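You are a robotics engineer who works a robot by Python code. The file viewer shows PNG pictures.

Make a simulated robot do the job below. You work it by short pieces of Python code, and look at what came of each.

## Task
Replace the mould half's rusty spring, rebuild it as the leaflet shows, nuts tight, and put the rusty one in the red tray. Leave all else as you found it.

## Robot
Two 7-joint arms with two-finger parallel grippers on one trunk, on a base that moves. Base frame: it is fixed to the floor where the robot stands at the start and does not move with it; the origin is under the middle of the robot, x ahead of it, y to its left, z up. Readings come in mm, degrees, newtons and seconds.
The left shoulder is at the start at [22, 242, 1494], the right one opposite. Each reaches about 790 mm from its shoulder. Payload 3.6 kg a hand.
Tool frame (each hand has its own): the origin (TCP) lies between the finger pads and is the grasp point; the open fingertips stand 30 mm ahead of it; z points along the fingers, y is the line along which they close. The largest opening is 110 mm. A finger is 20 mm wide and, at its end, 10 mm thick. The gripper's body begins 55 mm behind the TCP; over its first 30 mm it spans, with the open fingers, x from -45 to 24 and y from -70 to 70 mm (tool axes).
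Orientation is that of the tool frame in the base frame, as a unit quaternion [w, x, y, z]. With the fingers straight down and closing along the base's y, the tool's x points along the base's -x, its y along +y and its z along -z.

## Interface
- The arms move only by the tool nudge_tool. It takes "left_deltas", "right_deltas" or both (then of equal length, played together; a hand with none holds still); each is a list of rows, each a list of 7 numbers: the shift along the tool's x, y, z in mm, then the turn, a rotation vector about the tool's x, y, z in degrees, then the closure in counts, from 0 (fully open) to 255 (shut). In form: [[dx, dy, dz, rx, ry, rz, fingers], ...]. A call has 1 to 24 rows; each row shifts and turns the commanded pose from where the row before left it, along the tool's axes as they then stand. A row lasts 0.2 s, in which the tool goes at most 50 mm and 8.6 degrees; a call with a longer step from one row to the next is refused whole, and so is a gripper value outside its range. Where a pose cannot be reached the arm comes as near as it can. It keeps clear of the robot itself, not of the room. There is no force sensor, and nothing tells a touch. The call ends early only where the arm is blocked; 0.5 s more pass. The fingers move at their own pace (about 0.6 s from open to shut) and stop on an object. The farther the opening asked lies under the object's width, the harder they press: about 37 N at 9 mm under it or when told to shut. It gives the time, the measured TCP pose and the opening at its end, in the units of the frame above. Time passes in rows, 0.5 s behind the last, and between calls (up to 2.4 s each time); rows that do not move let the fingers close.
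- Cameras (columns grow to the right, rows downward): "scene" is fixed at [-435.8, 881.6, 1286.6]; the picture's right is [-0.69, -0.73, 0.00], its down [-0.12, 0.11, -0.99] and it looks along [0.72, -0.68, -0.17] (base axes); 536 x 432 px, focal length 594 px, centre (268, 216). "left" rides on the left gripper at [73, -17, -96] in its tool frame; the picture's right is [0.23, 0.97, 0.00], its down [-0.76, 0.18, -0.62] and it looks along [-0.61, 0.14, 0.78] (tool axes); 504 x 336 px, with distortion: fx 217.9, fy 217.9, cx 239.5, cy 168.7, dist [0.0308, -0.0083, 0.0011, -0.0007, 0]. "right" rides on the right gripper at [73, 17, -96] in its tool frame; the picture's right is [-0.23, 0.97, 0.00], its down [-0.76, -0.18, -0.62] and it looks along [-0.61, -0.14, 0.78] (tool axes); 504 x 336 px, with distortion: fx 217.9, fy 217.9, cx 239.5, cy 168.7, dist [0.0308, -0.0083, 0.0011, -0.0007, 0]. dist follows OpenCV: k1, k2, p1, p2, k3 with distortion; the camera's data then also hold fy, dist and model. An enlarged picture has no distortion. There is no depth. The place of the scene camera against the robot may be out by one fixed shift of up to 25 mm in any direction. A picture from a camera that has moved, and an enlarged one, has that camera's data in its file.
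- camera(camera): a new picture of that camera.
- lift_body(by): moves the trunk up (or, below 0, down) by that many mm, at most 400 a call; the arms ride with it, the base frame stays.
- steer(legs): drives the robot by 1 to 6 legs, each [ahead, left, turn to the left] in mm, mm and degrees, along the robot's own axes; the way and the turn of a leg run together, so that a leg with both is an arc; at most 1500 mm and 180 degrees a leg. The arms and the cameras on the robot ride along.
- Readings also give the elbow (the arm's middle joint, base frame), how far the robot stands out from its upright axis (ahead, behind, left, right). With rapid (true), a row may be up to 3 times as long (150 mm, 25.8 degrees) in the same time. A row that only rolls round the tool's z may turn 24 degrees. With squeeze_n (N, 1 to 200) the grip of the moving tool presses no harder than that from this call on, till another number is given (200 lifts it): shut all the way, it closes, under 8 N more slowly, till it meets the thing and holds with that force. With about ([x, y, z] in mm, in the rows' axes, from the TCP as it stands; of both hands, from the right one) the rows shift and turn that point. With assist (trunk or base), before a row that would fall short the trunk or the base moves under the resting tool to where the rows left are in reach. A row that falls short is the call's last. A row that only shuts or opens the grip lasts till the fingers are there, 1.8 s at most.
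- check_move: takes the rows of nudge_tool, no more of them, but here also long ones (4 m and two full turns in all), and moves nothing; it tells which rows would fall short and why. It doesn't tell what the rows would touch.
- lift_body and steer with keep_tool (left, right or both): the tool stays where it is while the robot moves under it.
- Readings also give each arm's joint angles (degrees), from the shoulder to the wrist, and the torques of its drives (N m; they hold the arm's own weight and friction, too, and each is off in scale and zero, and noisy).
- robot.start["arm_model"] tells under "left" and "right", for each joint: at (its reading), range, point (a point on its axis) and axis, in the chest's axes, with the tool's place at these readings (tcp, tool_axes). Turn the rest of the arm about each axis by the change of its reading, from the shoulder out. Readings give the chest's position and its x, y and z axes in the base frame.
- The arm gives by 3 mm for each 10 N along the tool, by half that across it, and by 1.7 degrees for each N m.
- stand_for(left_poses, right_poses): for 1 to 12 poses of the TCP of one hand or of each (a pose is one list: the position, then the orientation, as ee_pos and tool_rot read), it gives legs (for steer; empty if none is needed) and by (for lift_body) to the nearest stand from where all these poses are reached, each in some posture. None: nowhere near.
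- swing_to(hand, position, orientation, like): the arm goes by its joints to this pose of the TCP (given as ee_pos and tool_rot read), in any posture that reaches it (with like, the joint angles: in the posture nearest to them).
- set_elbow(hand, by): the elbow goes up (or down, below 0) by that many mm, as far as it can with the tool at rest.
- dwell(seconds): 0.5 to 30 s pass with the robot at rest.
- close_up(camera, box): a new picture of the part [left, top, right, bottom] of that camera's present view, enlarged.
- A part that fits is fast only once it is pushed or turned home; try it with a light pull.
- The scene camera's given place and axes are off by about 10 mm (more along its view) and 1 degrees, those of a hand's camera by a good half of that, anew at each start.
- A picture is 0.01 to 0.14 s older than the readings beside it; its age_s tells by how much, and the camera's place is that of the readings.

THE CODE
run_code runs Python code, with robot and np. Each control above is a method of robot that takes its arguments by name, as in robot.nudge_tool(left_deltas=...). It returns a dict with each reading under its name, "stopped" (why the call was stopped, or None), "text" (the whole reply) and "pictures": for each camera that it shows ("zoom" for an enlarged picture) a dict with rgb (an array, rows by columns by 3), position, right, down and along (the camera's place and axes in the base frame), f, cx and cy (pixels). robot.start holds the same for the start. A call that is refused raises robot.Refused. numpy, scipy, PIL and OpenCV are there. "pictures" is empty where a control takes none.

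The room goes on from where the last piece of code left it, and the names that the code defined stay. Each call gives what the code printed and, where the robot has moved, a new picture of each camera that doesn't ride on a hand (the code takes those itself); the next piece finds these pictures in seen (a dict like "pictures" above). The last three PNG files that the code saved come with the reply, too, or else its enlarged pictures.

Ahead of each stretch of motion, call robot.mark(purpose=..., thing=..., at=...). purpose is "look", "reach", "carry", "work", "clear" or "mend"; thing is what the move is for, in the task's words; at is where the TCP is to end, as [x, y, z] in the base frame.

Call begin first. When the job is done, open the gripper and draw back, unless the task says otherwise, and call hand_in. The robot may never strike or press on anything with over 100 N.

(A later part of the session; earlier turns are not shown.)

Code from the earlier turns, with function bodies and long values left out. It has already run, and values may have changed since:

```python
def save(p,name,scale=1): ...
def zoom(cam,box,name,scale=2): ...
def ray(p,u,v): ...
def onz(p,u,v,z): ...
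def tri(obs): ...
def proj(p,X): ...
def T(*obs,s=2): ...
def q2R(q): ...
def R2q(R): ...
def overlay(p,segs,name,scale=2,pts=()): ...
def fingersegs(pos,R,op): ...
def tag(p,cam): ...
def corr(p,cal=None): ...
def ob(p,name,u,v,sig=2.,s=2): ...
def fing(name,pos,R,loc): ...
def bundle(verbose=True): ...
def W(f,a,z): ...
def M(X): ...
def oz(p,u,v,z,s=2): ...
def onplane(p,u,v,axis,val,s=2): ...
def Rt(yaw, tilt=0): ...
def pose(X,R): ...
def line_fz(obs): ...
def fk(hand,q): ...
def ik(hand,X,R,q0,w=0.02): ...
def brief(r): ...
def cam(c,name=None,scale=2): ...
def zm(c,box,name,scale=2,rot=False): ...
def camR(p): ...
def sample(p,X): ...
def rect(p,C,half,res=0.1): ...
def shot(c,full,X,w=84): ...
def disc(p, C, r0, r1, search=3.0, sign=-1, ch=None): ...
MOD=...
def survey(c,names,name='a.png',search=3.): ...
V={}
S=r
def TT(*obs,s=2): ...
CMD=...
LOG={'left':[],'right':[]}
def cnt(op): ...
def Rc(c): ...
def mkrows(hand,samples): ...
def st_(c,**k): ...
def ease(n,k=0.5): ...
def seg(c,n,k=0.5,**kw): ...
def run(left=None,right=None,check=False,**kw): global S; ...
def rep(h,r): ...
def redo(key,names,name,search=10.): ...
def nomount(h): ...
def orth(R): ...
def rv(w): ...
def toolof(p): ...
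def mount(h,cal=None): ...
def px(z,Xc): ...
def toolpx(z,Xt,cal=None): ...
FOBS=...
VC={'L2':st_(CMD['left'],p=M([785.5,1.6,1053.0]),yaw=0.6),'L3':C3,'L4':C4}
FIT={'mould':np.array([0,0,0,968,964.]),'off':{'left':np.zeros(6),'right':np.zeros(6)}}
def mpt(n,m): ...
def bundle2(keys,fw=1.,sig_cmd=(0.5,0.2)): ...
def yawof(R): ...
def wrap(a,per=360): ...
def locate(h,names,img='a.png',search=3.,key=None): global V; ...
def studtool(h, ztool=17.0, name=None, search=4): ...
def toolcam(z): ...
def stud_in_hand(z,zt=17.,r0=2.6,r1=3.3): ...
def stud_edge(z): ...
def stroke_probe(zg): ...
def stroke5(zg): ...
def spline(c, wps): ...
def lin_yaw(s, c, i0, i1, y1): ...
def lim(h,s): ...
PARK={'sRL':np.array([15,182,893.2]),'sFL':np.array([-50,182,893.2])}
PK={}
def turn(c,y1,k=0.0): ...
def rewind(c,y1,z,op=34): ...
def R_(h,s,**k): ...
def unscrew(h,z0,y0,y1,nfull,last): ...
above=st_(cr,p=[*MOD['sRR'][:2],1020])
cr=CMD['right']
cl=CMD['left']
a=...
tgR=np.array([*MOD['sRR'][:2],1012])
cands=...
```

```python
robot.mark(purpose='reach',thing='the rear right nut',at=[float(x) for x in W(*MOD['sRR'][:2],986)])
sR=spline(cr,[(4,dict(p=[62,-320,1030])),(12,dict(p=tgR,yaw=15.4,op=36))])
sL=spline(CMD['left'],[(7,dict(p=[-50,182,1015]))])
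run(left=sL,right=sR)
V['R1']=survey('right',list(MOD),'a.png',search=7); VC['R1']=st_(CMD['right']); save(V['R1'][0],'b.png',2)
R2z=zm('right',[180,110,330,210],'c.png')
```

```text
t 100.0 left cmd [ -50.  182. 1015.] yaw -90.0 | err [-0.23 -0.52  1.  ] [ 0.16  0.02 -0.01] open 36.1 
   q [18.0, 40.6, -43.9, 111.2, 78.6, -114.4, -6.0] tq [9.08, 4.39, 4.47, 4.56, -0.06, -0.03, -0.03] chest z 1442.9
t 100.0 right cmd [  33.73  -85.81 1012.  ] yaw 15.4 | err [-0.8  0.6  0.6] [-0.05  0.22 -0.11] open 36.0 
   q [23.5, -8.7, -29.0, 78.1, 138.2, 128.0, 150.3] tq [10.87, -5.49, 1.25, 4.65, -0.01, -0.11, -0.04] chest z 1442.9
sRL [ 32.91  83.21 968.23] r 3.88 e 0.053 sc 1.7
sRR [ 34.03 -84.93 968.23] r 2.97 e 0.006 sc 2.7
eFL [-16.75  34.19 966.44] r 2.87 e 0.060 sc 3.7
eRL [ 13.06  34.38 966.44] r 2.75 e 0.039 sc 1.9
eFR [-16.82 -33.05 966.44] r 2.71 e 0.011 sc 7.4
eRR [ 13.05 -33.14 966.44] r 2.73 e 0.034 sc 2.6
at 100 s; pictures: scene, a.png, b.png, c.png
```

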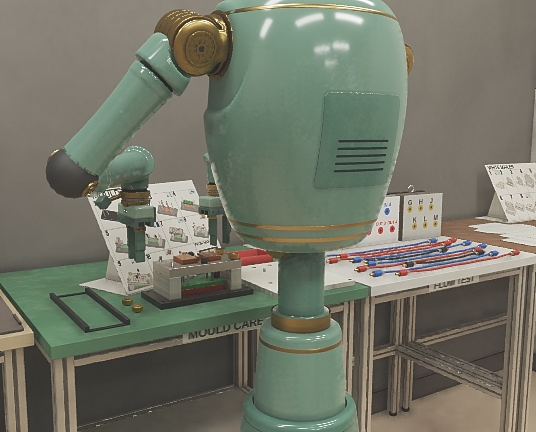

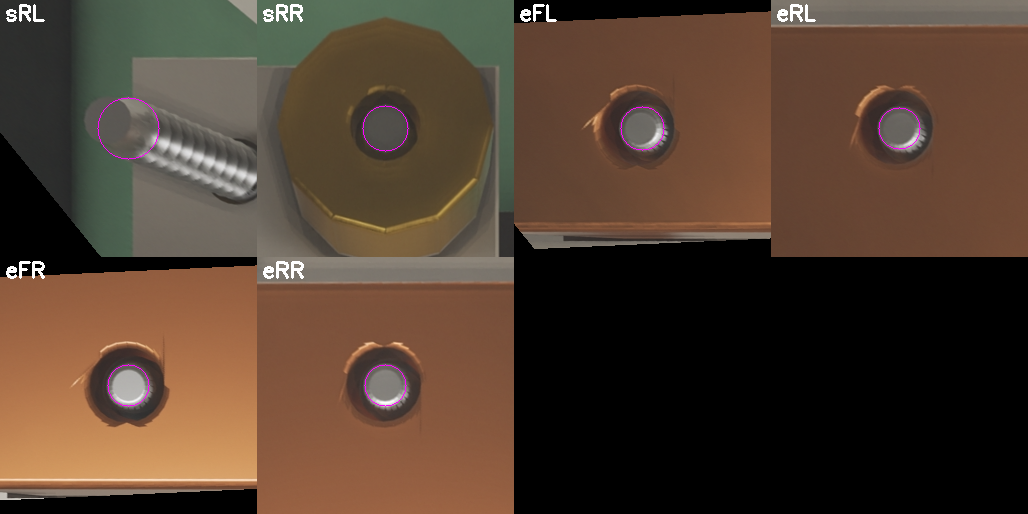

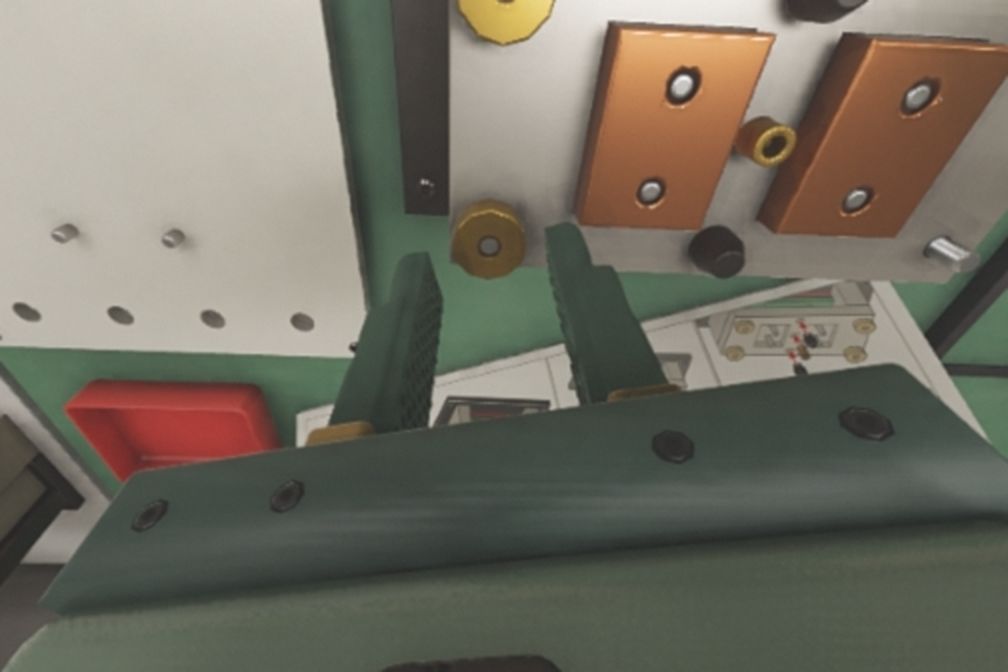

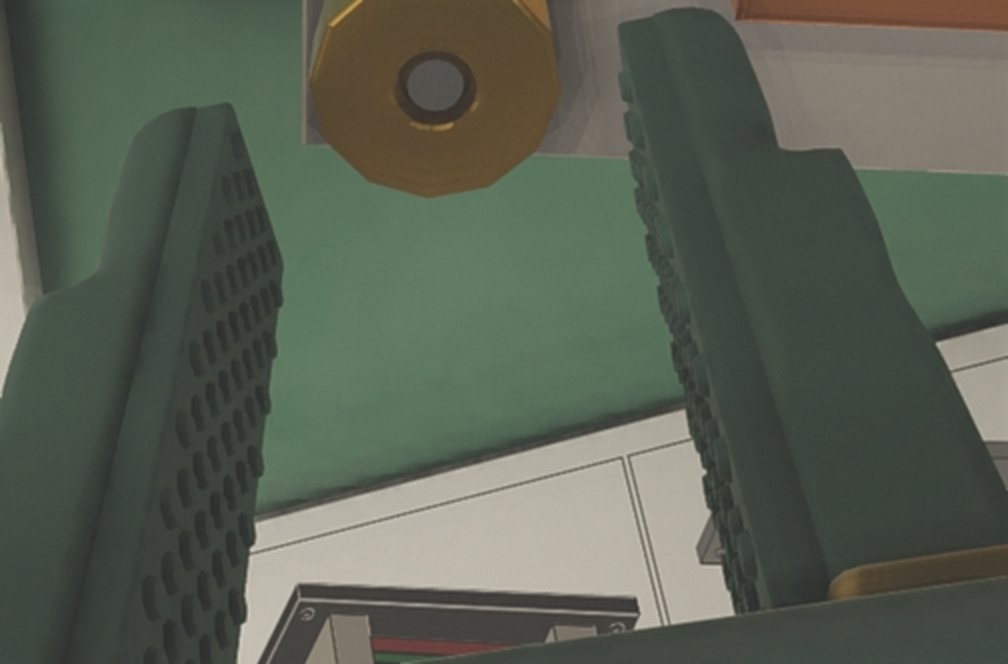

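```python
del V['R1'][1]['sRL']
FOBS+=[(R2z,(10,-18,30),232,101,4),(R2z,(-10,-18,30),283,268,5),(R2z,(10,18,30),617,25,4)]
KEYS=['L1','L2','L3','L4','L5','L6','L7','R1']
for d in bundle2(KEYS):
    if d[0] in('R1','right') or d[1]=='cmd': print(*d)
pR1,RR1=FIT['pose']['R1']; dR=M(pR1)-CMD['right']['p']; print('right true-cmd',dR,wrap(yawof(RR1)-CMD['right']['yaw']),MOD['sRR'],MOD['sFR'])
for h in LOG: print(h,np.mean([l[1] for l in LOG[h]],0),np.mean([l[2] for l in LOG[h]],0))
```

```text
chi2 50.9 dof 156
left [ 1.22 -7.83 -3.77  0.1   0.04  0.08] [0.3  0.51 0.65 0.08 0.11 0.11]
right [-4.85  4.01  1.38  0.06  0.46 -0.55] [0.67 1.19 0.81 0.44 0.24 0.14]
mould [ -2.62   0.36   0.23 967.99 966.19] [0.25 0.22 0.13 0.8  0.8 ]
off {'left': array([-0.38,  0.08, -0.64,  0.13,  0.07, -0.18]), 'right': array([ 0.07,  0.65, -0.05, -0.05,  0.08, -0.08])} finger [-0.27  0.93  0.02]
L1 nuis [-0.15  1.03 -0.52  0.04  0.02  0.  ]
L2 nuis [ 0.24  0.3  -0.53 -0.02 -0.04 -0.02]
L3 nuis [ 0.3   0.37 -0.15  0.01 -0.03 -0.04]
L4 nuis [ 1.2  -0.42  0.27 -0.02  0.01  0.05]
L5 nuis [-0.39 -0.66  0.43 -0.01  0.    0.01]
L6 nuis [-0.96 -0.27  0.76 -0.01  0.02 -0.01]
L7 nuis [ 0.15 -0.14 -0.01 -0.02 -0.02  0.02]
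R1 nuis [-0.28 -0.46 -0.03  0.01 -0.01  0.03]
L2 cmd [ 0.44 -0.39  0.6  -0.09 -0.01  0.07]
L3 cmd [-0.69  0.33 -0.22 -0.01  0.17 -0.19]
L4 cmd [-0.37  0.07 -0.01  0.02 -0.12 -0.21]
L5 cmd [ 0.27 -0.47 -0.33  0.04  0.    0.09]
L6 cmd [ 0.31  0.42 -0.28  0.06 -0.09 -0.03]
L7 cmd [-0.06  0.07  0.08  0.16  0.08  0.08]
R1 sRR [0. 0.]
R1 eFL [ 0.09 -0.04]
R1 eRL [-0.07 -0.02]
R1 eFR [-0.09 -0.03]
R1 eRR [-0.01 -0.  ]
R1 cmd [ 0.02  0.16 -0.01 -0.08  0.09 -0.05]
right finger [1.26 2.74]
right finger [ 0.65 -1.24]
right finger [-1.77  1.89]
right finger [0.82 4.45]
right finger [-1.81  0.39]
right finger [ 0.27 -2.81]
right finger [ 1.86 -2.52]
right true-cmd [ 0.32  0.76 -0.27] -0.13033083363401943 (np.float64(33.72482560139827), np.float64(-85.49752114815175), np.float64(967.9857102804348)) (np.float64(-38.27458937272355), np.float64(-85.78776825701429), np.float64(967.9857102804348))
left [-0.35  0.22 -0.77] [0.06 0.05 0.09]
right [-0.8  0.6  0.6] [-0.05  0.22 -0.11]
at 100 s; pictures: none, as the robot has not moved
```

```python
dR=np.array([0.1,0.65,-0.15]); c=CMD['right']; tg=np.array([*MOD['sRR'][:2],985.1])-dR
dn=seg(c,3,p=tg,op=34)
run(right=dn)
Lc=locate('right',['sRR','eFL','eRL','eFR','eRR'],'a.png',key='R2')
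RB=[180,100,310,186]
H0=zm('right',RB,'b.png'); print(stud_in_hand(H0))
g=st_(CMD['right'],op=10); print(run(right=turn(g,345.4),check=True)['text'])
```

```text
t 101.0 right cmd [ 33.62 -86.15 985.25] yaw 15.4 | err [-1.37  0.19 -1.55] [-0.08  0.33 -0.11] open 34.6 
   q [22.9, -8.9, -28.6, 73.3, 142.3, 120.0, 154.5] tq [11.08, -5.01, 1.33, 4.38, 0.04, -0.1, 0.02] chest z 1443.0
sRR [ 33.83 -85.55 967.99] r 2.93 e 0.010 sc 2.2
eRL [ 12.98  33.07 966.19] r 2.87 e 0.060 sc 5.9
eFR [-16.54 -34.14 966.19] r 2.70 e 0.019 sc 9.1
eRR [ 13.14 -34.16 966.19] r 2.71 e 0.022 sc 7.0
right used ['sRR', 'eRL', 'eFR', 'eRR'] chi2 5.9 
 true [ 33.65 -85.32 984.42] true-cmd [ 0.03  0.83 -0.83] dyaw -0.02 lean deg [-0.36 -0.06]
(array([-0.48, -0.25, 17.  ]), np.float64(2.99), 0.007)
every row is in reach
at 101 s; pictures: scene, a.png, b.png
```

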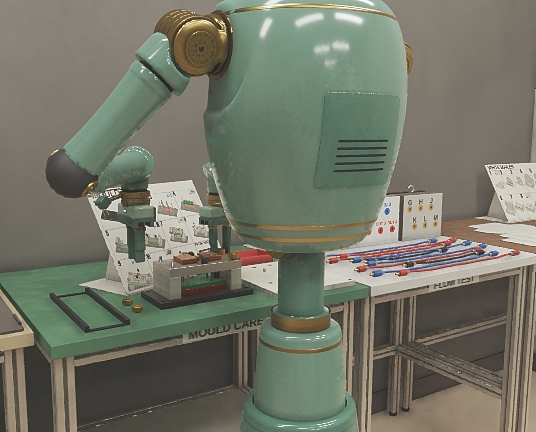

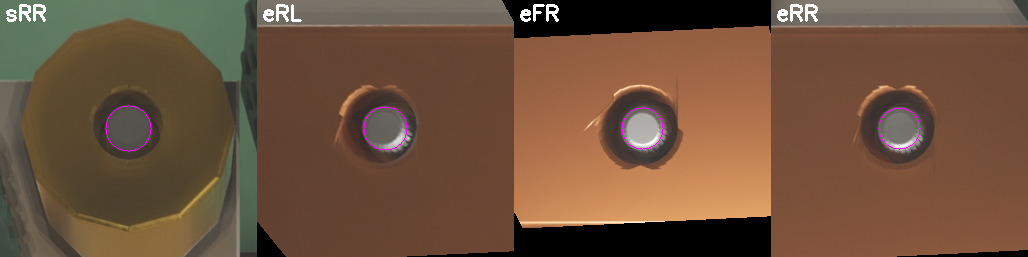

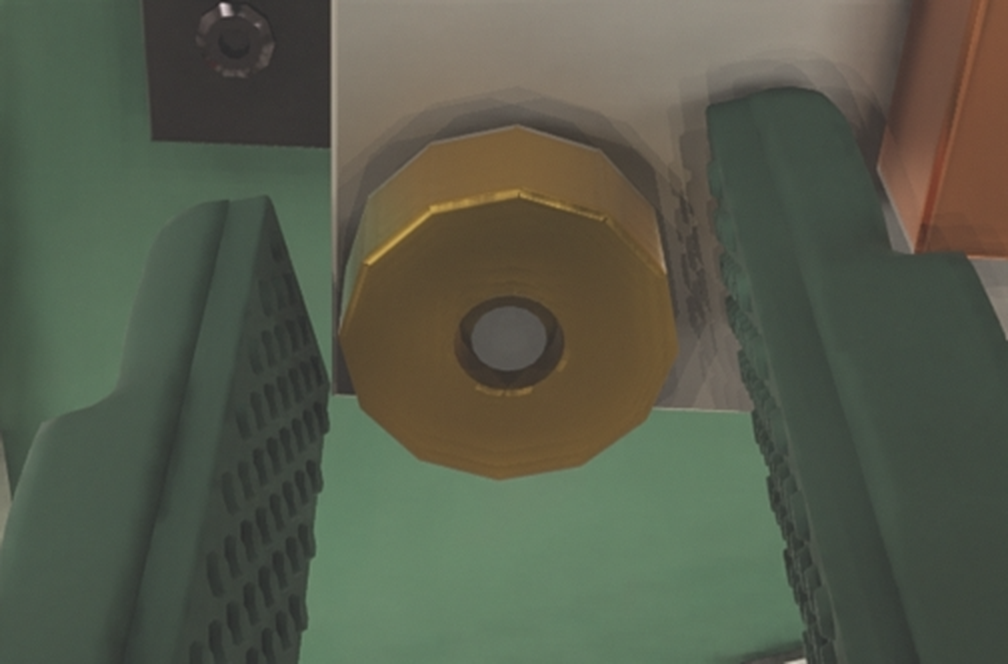

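```python
def R_(h,s,**k):
    t=run(**{h:s},check=True)['text']
    if not t.startswith('every row'): raise RuntimeError(t)
    return run(**{h:s},**k)
robot.mark(purpose='work',thing='unscrew the rear right nut',at=[float(x) for x in W(*MOD['sRR'][:2],993)])
print(unscrew('right',985.6,15.4,345.4,4,150))
G=zm('right',RB,'b.png'); zm('scene',[190,228,250,276],'c.png')
```

```text
t 104.7 right cmd [ 33.62 -86.15 985.25] yaw 345.4 | err [-1.15  0.13  0.55] [0.01 0.23 0.01] open 25.4 
   q [28.5, -0.8, -42.3, 73.6, 158.6, 117.2, -163.5] tq [11.59, -2.95, 2.42, 3.36, 0.01, 0.07, -0.09] chest z 1444.4
t 108.8 right cmd [ 33.62 -86.15 986.75] yaw 15.4 | err [-0.09  0.44 -0.65] [-0.14  0.09 -0.  ] open 34.0 
   q [22.7, -8.9, -28.7, 74.0, 141.9, 120.5, 154.3] tq [11.7, -5.05, 0.99, 4.5, 0.01, -0.09, -0.06] chest z 1443.9
t 112.5 right cmd [ 33.62 -86.15 986.75] yaw 345.4 | err [0.85 0.31 1.15] [-0.23  0.12 -0.24] open 25.3 
   q [28.5, -0.8, -42.2, 74.0, 158.1, 117.8, -163.7] tq [11.62, -2.61, 2.18, 3.45, -0.03, 0.15, -0.05] chest z 1444.4
t 116.4 right cmd [ 33.62 -86.15 987.89] yaw 15.4 | err [1.32 0.5  0.41] [-0.11 -0.03 -0.23] open 34.5 
   q [22.7, -9.3, -28.2, 74.1, 141.1, 120.8, 153.7] tq [11.29, -4.46, 0.34, 4.58, -0.09, 0.06, -0.07] chest z 1444.1
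t 120.1 right cmd [ 33.62 -86.15 987.89] yaw 345.4 | err [0.77 0.19 1.31] [-0.23  0.01  0.01] open 25.2 
   q [28.0, -1.6, -40.8, 74.1, 156.2, 118.5, -165.1] tq [10.81, -3.32, 1.87, 3.45, 0.09, -0.24, -0.1] chest z 1444.4
t 124.1 right cmd [ 33.62 -86.15 989.04] yaw 15.4 | err [-0.59  1.46  0.86] [-0.25  0.06  0.11] open 34.3 
   q [22.6, -9.2, -28.5, 74.3, 140.9, 121.2, 153.4] tq [11.79, -4.34, 0.9, 4.86, -0.02, -0.06, -0.05] chest z 1444.2
t 127.7 right cmd [ 33.62 -86.15 989.04] yaw 345.4 | err [-1.13  0.03  2.06] [-0.23  0.01  0.12] open 25.2 
   q [28.1, -1.5, -41.0, 74.5, 156.2, 119.0, -165.4] tq [10.97, -3.2, 1.9, 3.75, 0.09, -0.16, -0.05] chest z 1443.9
t 131.6 right cmd [ 33.62 -86.15 990.18] yaw 15.4 | err [-1.31  1.53 -0.28] [-0.11 -0.03 -0.  ] open 34.4 
   q [22.8, -9.0, -28.9, 74.4, 141.5, 121.1, 153.9] tq [11.11, -4.79, 0.97, 4.8, -0.1, -0.01, -0.06] chest z 1444.7
t 133.9 right cmd [ 33.62 -86.15 993.68] yaw 165.4 | err [-0.23  0.1   0.62] [ 0.11 -0.23  0.23] open 25.1 
   q [24.3, -6.2, -32.8, 75.3, 145.8, 121.7, 6.7] tq [12.59, -4.02, 1.65, 4.62, -0.01, 0.01, -0.03] chest z 1444.0
True
at 134 s; pictures: scene, b.png, c.png
```

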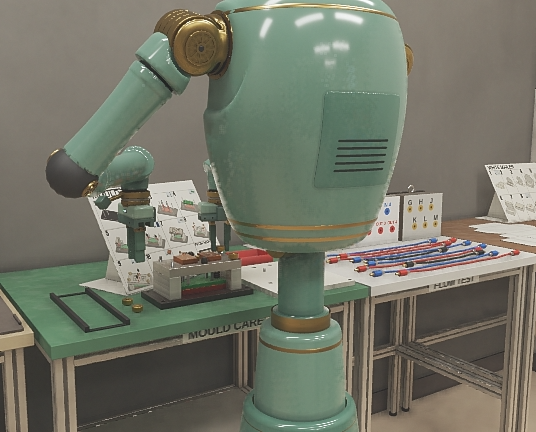

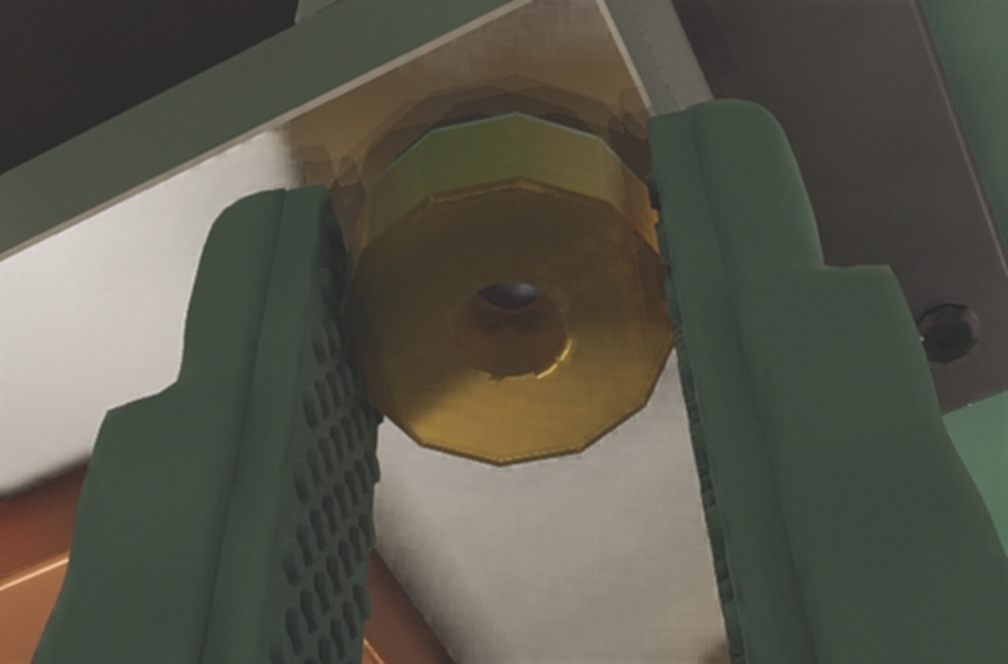

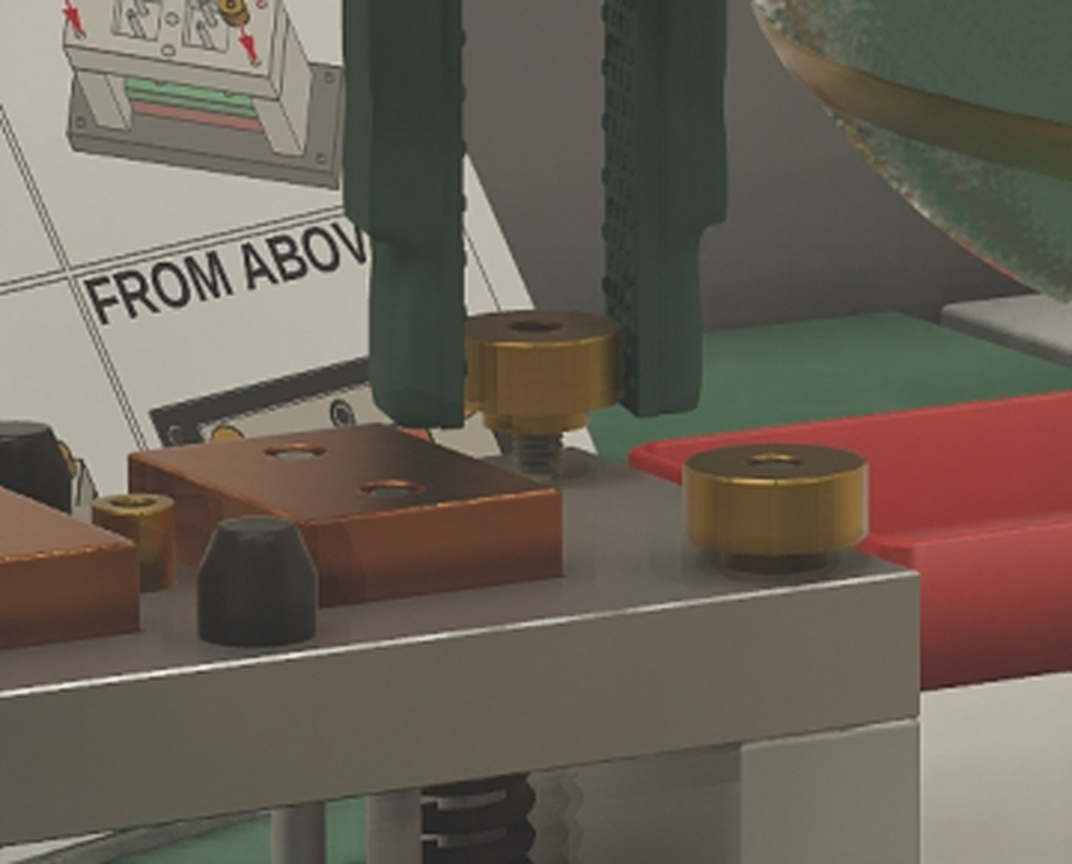

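```python
PARK['sRR']=np.array([75,-200,905.3]); PARK['sFR']=np.array([15,-200,905.3])
c=CMD['right']
s=spline(c,[(2,dict(p=[*c['p'][:2],1008])),(5,dict(p=[52,-140,1008])),(9,dict(p=[75,-200,965])),(13,dict(p=PARK['sRR']))]); lin_yaw(s,c,1,10,90)
print(lim('right',s))
robot.mark(purpose='carry',thing='the rear right nut, to the board',at=[float(x) for x in W(*PARK['sRR'])])
R_('right',s)
G=zm('right',RB,'a.png')
robot.mark(purpose='clear',thing='the rear right nut',at=[float(x) for x in W(75,-200,930)])
run(right=[st_(CMD['right'],op=36)])
PK['sRR']=zm('right',RB,'b.png'); cam('right','c.png')
```

```text
(13, np.float64(23.6), np.float64(8.4))
t 136.9 right cmd [  75.  -200.   905.3] yaw 90.0 | err [-1.14 -0.01 -1.3 ] [ 0.09 -0.07  0.31] open 25.1 
   q [25.3, -11.2, 1.5, 54.6, 140.3, 95.2, 66.8] tq [11.64, -3.18, -0.77, 3.92, 0.03, -0.14, 0.01] chest z 1443.1
t 137.5 right cmd [  75.  -200.   905.3] yaw 90.0 | err [ 0.37  0.07 -1.6 ] [ 0.    0.   -0.01] open 36.4 
   q [25.4, -11.3, 1.6, 54.3, 140.3, 94.9, 67.2] tq [12.31, -2.22, -0.51, 4.32, -0.1, 0.0, -0.05] chest z 1442.3
at 138 s; pictures: scene, a.png, b.png, c.png
```

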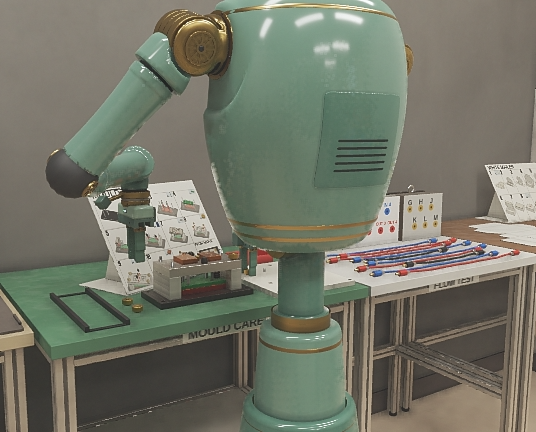

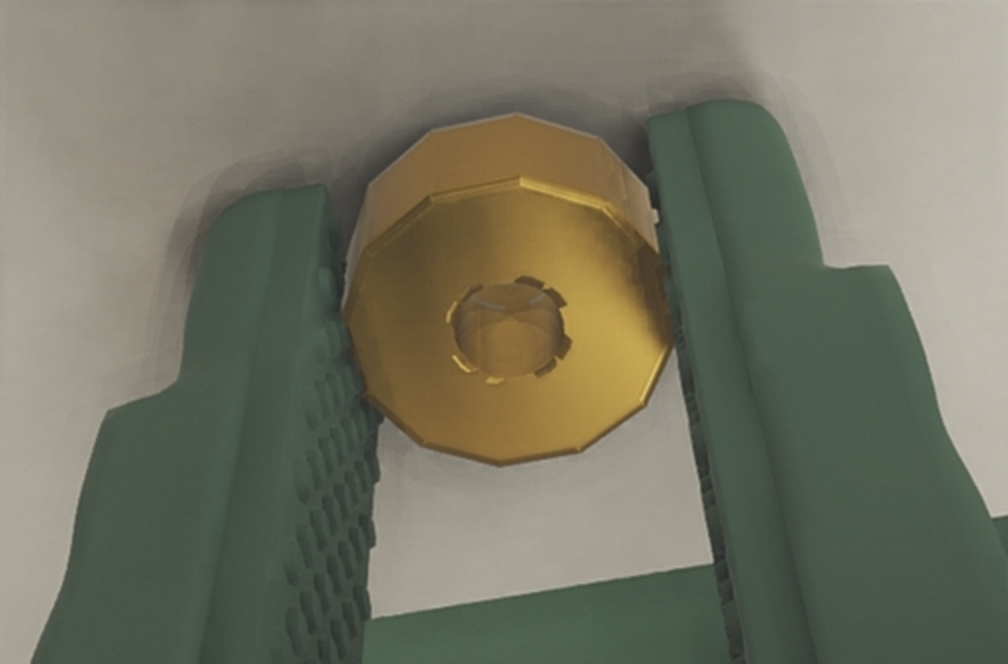

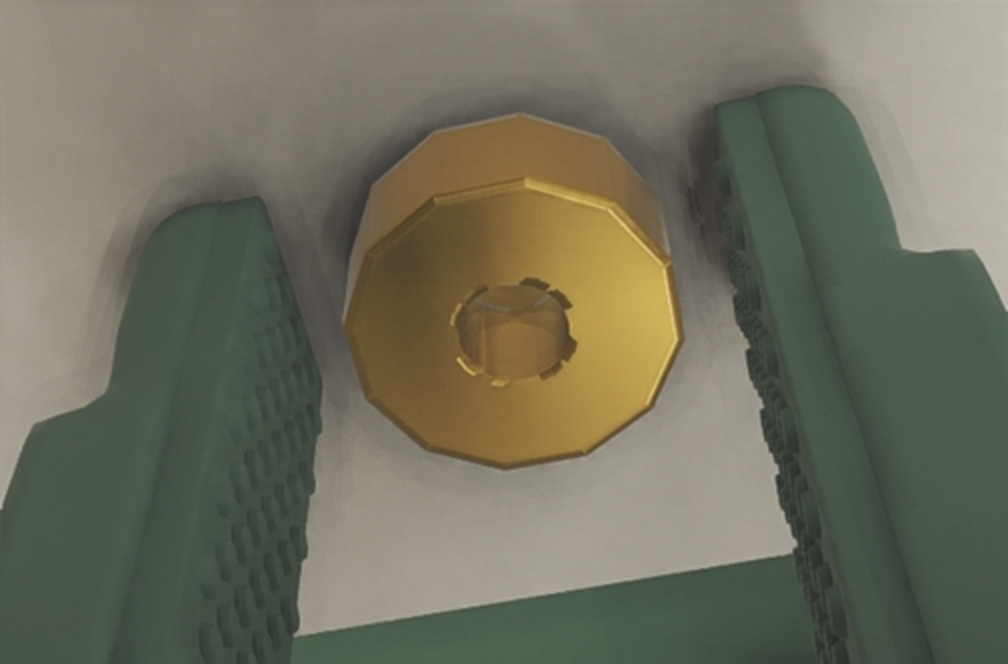

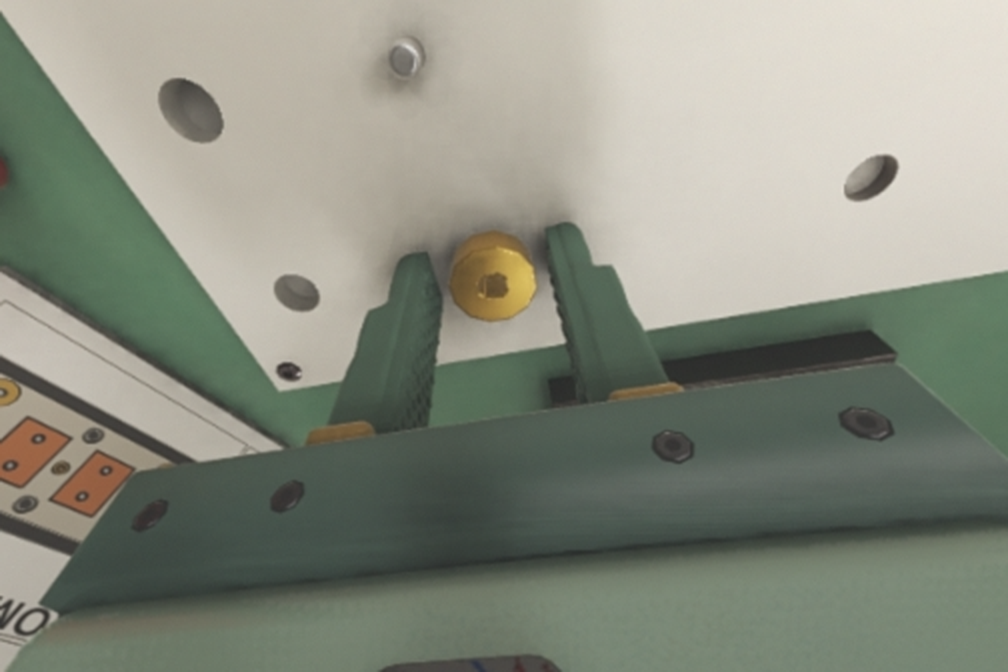

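```python
zm('right',[0,160,160,290],'c.png',rot=True)
robot.mark(purpose='reach',thing='the front right nut',at=[float(x) for x in W(*MOD['sFR'][:2],986)])
c=CMD['right']; dR=np.array([0.0,0.7,-0.4]); tg=np.array([*MOD['sFR'][:2],1003])-dR
s=spline(c,[(2,dict(p=[75,-200,930])),(6,dict(p=[45,-190,998])),(10,dict(p=[-20,-118,1012])),(14,dict(p=tg,op=34))]); lin_yaw(s,c,3,14,15.4)
print(lim('right',s))
R_('right',s)
Lc=locate('right',['sFR','sRR','eFL','eRL','eFR','eRR'],'a.png',key='R3'); save(Lc['full'],'b.png',2)
```

```text
(14, np.float64(29.6), np.float64(6.8))
t 141.6 right cmd [ -38.27  -86.49 1003.4 ] yaw 15.4 | err [-0.91  2.71 -0.2 ] [-0.36  0.03 -0.23] open 34.0 
   q [11.8, -5.1, -34.3, 93.6, 132.3, 134.1, 150.6] tq [8.69, -5.41, 0.88, 4.28, -0.05, -0.1, -0.03] chest z 1442.7
sFR [-39.67 -86.46 967.99] r 2.93 e 0.008 sc 2.1
sRR [ 30.56 -85.87 967.99] r 3.86 e 0.224 sc 0.3
eFL [-19.32  32.12 966.19] r 2.71 e 0.030 sc 5.7
eRL [  9.96  32.09 966.19] r 2.62 e 0.140 sc 2.4
eFR [-19.57 -34.66 966.19] r 2.28 e 0.166 sc 0.8
eRR [ 15.06 -35.12 966.19] r 2.37 e 0.190 sc 0.2
right used ['sFR', 'eFL'] chi2 5.2 
 true [ -38.64  -85.67 1003.17] true-cmd [-0.36  0.81 -0.23] dyaw -0.03 lean deg [-0.01 -0.27]
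at 142 s; pictures: scene, c.png, a.png, b.png
```

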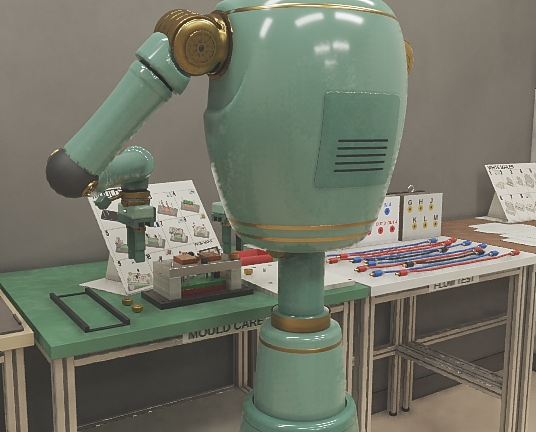

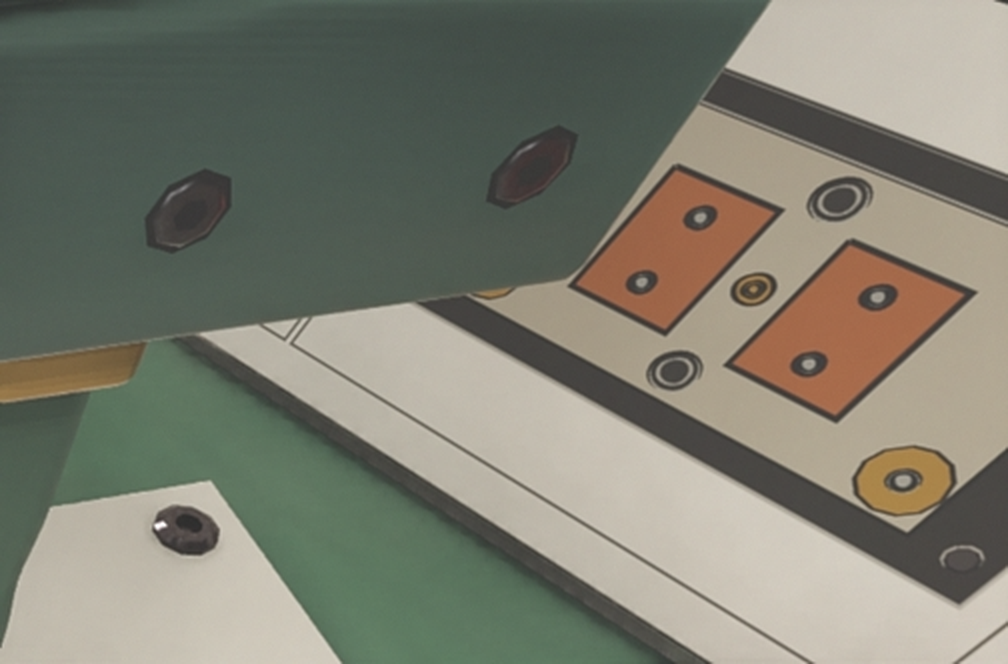

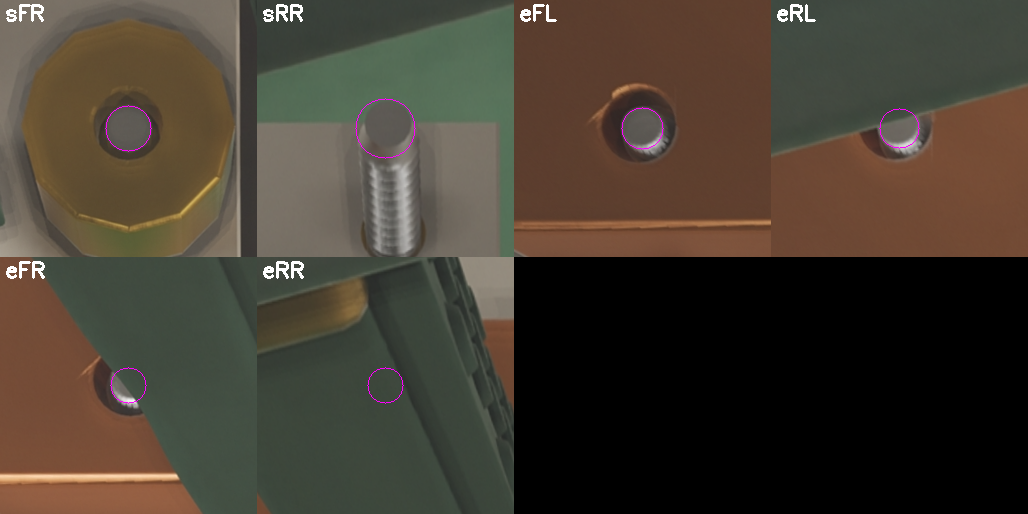

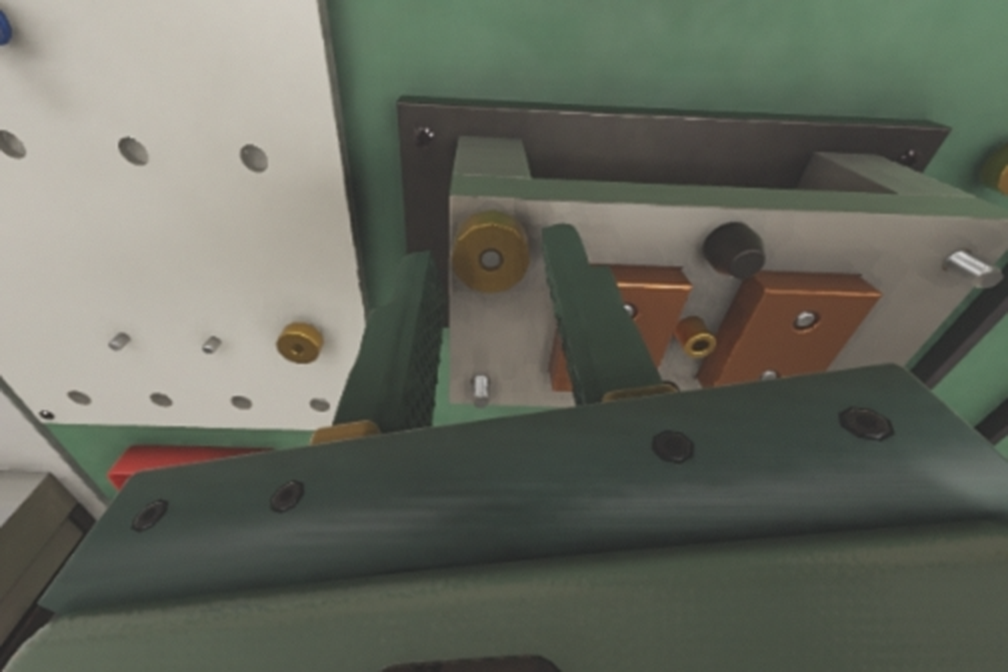

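```python
c=CMD['right']; dR=np.array([-0.2,0.8,-0.4]); tg=np.array([*MOD['sFR'][:2],985.1])-dR
R_('right',seg(c,3,p=tg))
print(stud_in_hand(zm('right',RB,None)))
robot.mark(purpose='work',thing='unscrew the front right nut',at=[float(x) for x in W(*MOD['sFR'][:2],993)])
print(unscrew('right',tg[2],15.4,345.4,4,150))
G=zm('right',RB,'b.png'); zm('scene',[190,228,250,276],'c.png')
```

```text
t 142.7 right cmd [-38.07 -86.59 985.5 ] yaw 15.4 | err [-0.42  1.31  0.2 ] [-0.36  0.03 -0.11] open 34.0 
   q [11.6, -4.7, -34.5, 90.5, 136.4, 128.1, 154.6] tq [8.62, -4.3, 0.98, 4.61, -0.11, 0.01, -0.06] chest z 1442.7
(array([ 0.19,  0.18, 17.  ]), np.float64(2.963), 0.002)
t 146.4 right cmd [-38.07 -86.59 985.5 ] yaw 345.4 | err [-1.07  1.49  0.6 ] [-0.23  0.12  0.12] open 25.2 
   q [20.7, 5.5, -49.1, 90.7, 155.5, 124.0, -158.4] tq [8.71, -2.76, 2.04, 2.78, -0.06, -0.02, -0.08] chest z 1443.1
t 150.3 right cmd [-38.07 -86.59 986.65] yaw 15.4 | err [-1.37  0.93 -0.45] [-0.11 -0.03 -0.23] open 34.2 
   q [11.7, -4.4, -34.8, 90.9, 136.8, 128.2, 154.8] tq [8.86, -4.66, 0.62, 4.81, -0.01, -0.11, -0.06] chest z 1443.2
t 154.0 right cmd [-38.07 -86.59 986.65] yaw 345.4 | err [-1.29  0.53  1.05] [0.12 0.11 0.01] open 25.3 
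   q [20.5, 5.5, -48.9, 91.2, 155.3, 124.2, -158.5] tq [9.44, -3.06, 2.69, 3.4, -0.02, -0.1, -0.1] chest z 1443.0
t 157.9 right cmd [-38.07 -86.59 987.79] yaw 15.4 | err [-0.78  1.04 -0.79] [-0.25  0.06 -0.23] open 34.3 
   q [11.7, -4.6, -34.6, 90.8, 136.5, 128.4, 154.6] tq [8.44, -4.71, 0.68, 4.37, -0.03, 0.0, -0.07] chest z 1443.4
t 161.6 right cmd [-38.07 -86.59 987.79] yaw 345.4 | err [-0.98  0.49  1.21] [-0.11  0.12  0.12] open 25.0 
   q [20.5, 5.5, -48.8, 91.2, 155.0, 124.6, -159.0] tq [8.61, -2.47, 2.26, 3.07, -0.02, 0.14, -0.08] chest z 1443.0
t 165.4 right cmd [-38.07 -86.59 988.94] yaw 15.4 | err [-0.54  0.88  0.06] [-0.25  0.06  0.23] open 34.1 
   q [11.4, -5.2, -34.0, 90.9, 135.4, 128.7, 153.4] tq [8.94, -5.21, 1.24, 4.61, -0.1, -0.04, 0.03] chest z 1443.6
t 169.1 right cmd [-38.07 -86.59 988.94] yaw 345.4 | err [-0.33  0.31  0.56] [-0.12 -0.23  0.23] open 25.1 
   q [20.2, 5.1, -48.3, 91.2, 154.2, 124.8, -159.7] tq [8.75, -3.58, 1.73, 4.05, 0.28, -0.01, -0.02] chest z 1444.8
t 172.7 right cmd [-38.07 -86.59 990.08] yaw 15.4 | err [-0.06  0.46 -0.58] [ 0.    0.   -0.11] open 34.4 
   q [11.1, -5.3, -33.7, 91.5, 134.9, 129.2, 152.8] tq [8.52, -5.23, 0.67, 4.66, -0.05, -0.09, -0.04] chest z 1443.4
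t 175.0 right cmd [-38.07 -86.59 993.58] yaw 165.4 | err [-0.14 -0.16  0.62] [-0.12 -0.11  0.48] open 25.0 
   q [16.6, 1.3, -42.5, 91.9, 145.5, 128.7, 12.1] tq [9.52, -3.21, 2.31, 4.76, -0.15, -0.12, 0.04] chest z 1443.8
True
at 175 s; pictures: scene, b.png, c.png
```

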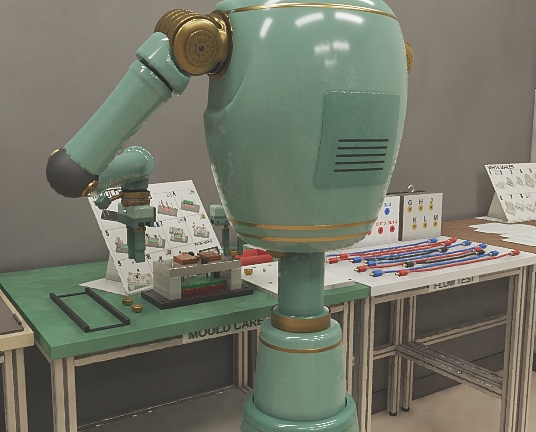

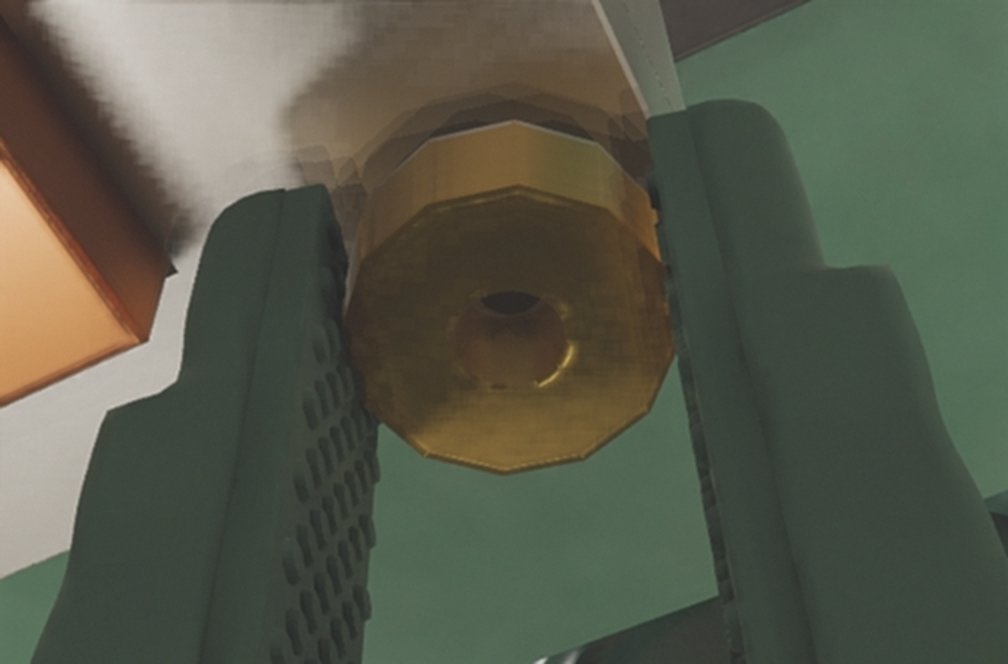

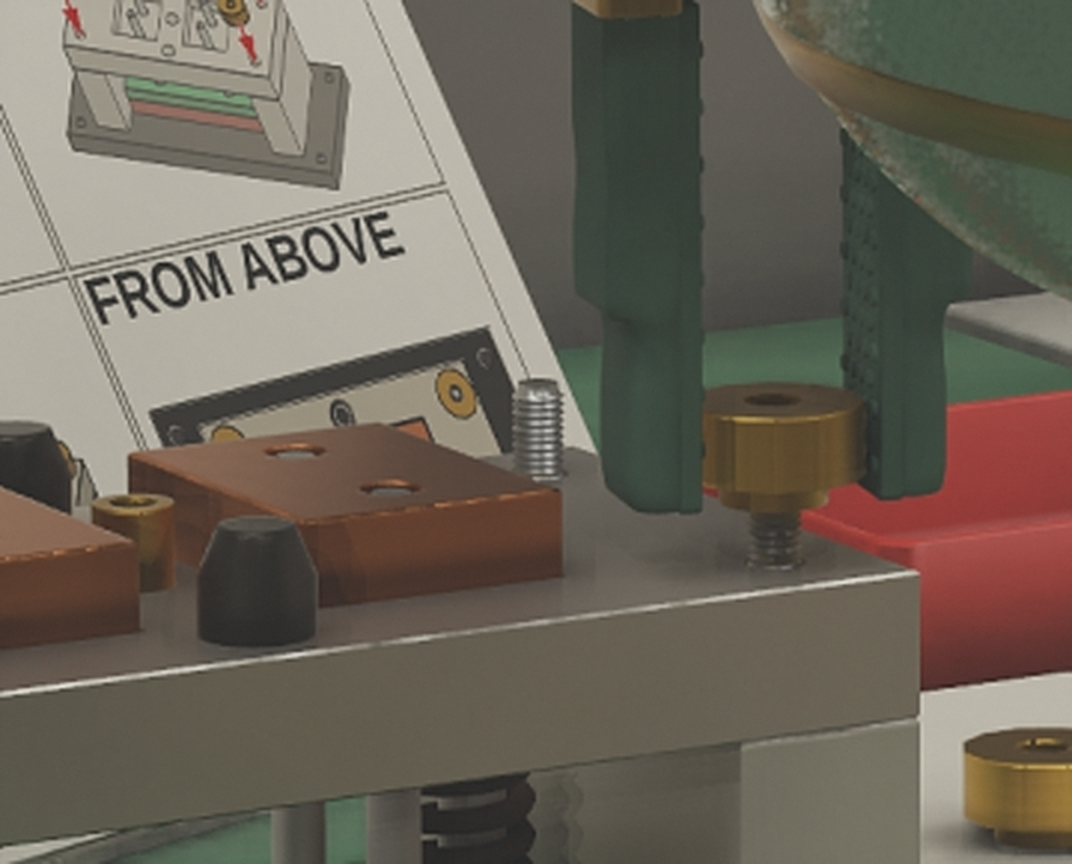

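```python
c=CMD['right']
s=spline(c,[(2,dict(p=[*c['p'][:2],1008])),(5,dict(p=[-15,-140,1008])),(9,dict(p=[15,-200,965])),(13,dict(p=PARK['sFR']))]); lin_yaw(s,c,1,10,90)
robot.mark(purpose='carry',thing='the front right nut, to the board',at=[float(x) for x in W(*PARK['sFR'])])
R_('right',s)
robot.mark(purpose='clear',thing='the front right nut',at=[float(x) for x in W(15,-200,1005)])
run(right=[st_(CMD['right'],op=36)])
PK['sFR']=zm('right',RB,'c.png')
PC=FIT['mould'][:2].copy(); dL=np.array([-0.5,0.0,-0.6])
robot.mark(purpose='reach',thing="the mould half's top plate",at=[float(x) for x in W(*PC,950)])
sR=spline(CMD['right'],[(2,dict(p=[15,-200,930])),(8,dict(p=[0,-200,1005]))])
sL=spline(CMD['left'],[(9,dict(p=np.array([*PC,1012])-dL,yaw=-89.6,op=110))])
print(lim('left',sL),run(left=sL,right=sR,check=True)['text'])
run(left=sL,right=sR)
Lc=locate('left',list(MOD),'a.png',key='L8'); save(Lc['full'],'b.png',2)
```

```text
t 178.0 right cmd [  15.  -200.   905.3] yaw 90.0 | err [-0.07  1.07 -1.4 ] [0.07 0.09 0.15] open 25.0 
   q [12.3, -6.7, -8.4, 73.2, 143.0, 103.4, 68.1] tq [9.99, -2.59, 0.07, 4.59, -0.16, -0.09, 0.01] chest z 1443.9
t 178.7 right cmd [  15.  -200.   905.3] yaw 90.0 | err [-0.4  0.7 -1.1] [0.07 0.09 0.15] open 35.0 
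   q [12.2, -6.7, -8.4, 73.3, 142.9, 103.5, 67.9] tq [10.16, -2.21, 0.2, 4.47, -0.03, 0.0, -0.1] chest z 1443.9
(9, np.float64(29.6), np.float64(0.1)) every row is in reach
t 181.0 left cmd [  -2.12    0.36 1012.6 ] yaw -89.6 | err [-0.33  0.96 -0.9 ] [0.   0.   0.16] open 108.3 
   q [31.5, 10.9, -55.2, 89.0, 73.0, -121.6, 6.1] tq [11.29, -1.72, 3.7, 5.66, -0.06, -0.01, -0.05] chest z 1444.1
t 181.0 right cmd [   0. -200. 1005.] yaw 90.0 | err [ 1.57  0.17 -0.2 ] [0.07 0.09 0.15] open 35.0 
   q [11.7, 1.8, -18.7, 96.4, 135.3, 134.8, 59.8] tq [10.16, -1.26, 1.51, 4.53, -0.05, 0.02, -0.06] chest z 1444.1
sRL [ 32.73  86.6  967.99] r 3.10 e 0.093 sc 1.6
sFR [-38.36 -84.19 967.99] r 2.62 e 0.053 sc 1.7
sRR [ 33.99 -86.73 967.99] r 2.41 e 0.255 sc 0.9
eFL [-17.98  34.95 966.19] r 2.72 e 0.154 sc 5.6
eRL [ 11.89  34.83 966.19] r 2.80 e 0.034 sc 5.4
eFR [-17.71 -33.04 966.19] r 2.69 e 0.009 sc 6.8
eRR [ 12.15 -32.89 966.19] r 2.71 e 0.005 sc 4.5
left used ['eRL', 'eFR', 'eRR'] chi2 0.7 
 true [  -2.06    0.68 1011.46] true-cmd [ 0.06  0.32 -1.14] dyaw 0.03 lean deg [0.09 0.06]
at 181 s; pictures: scene, c.png, a.png, b.png
```

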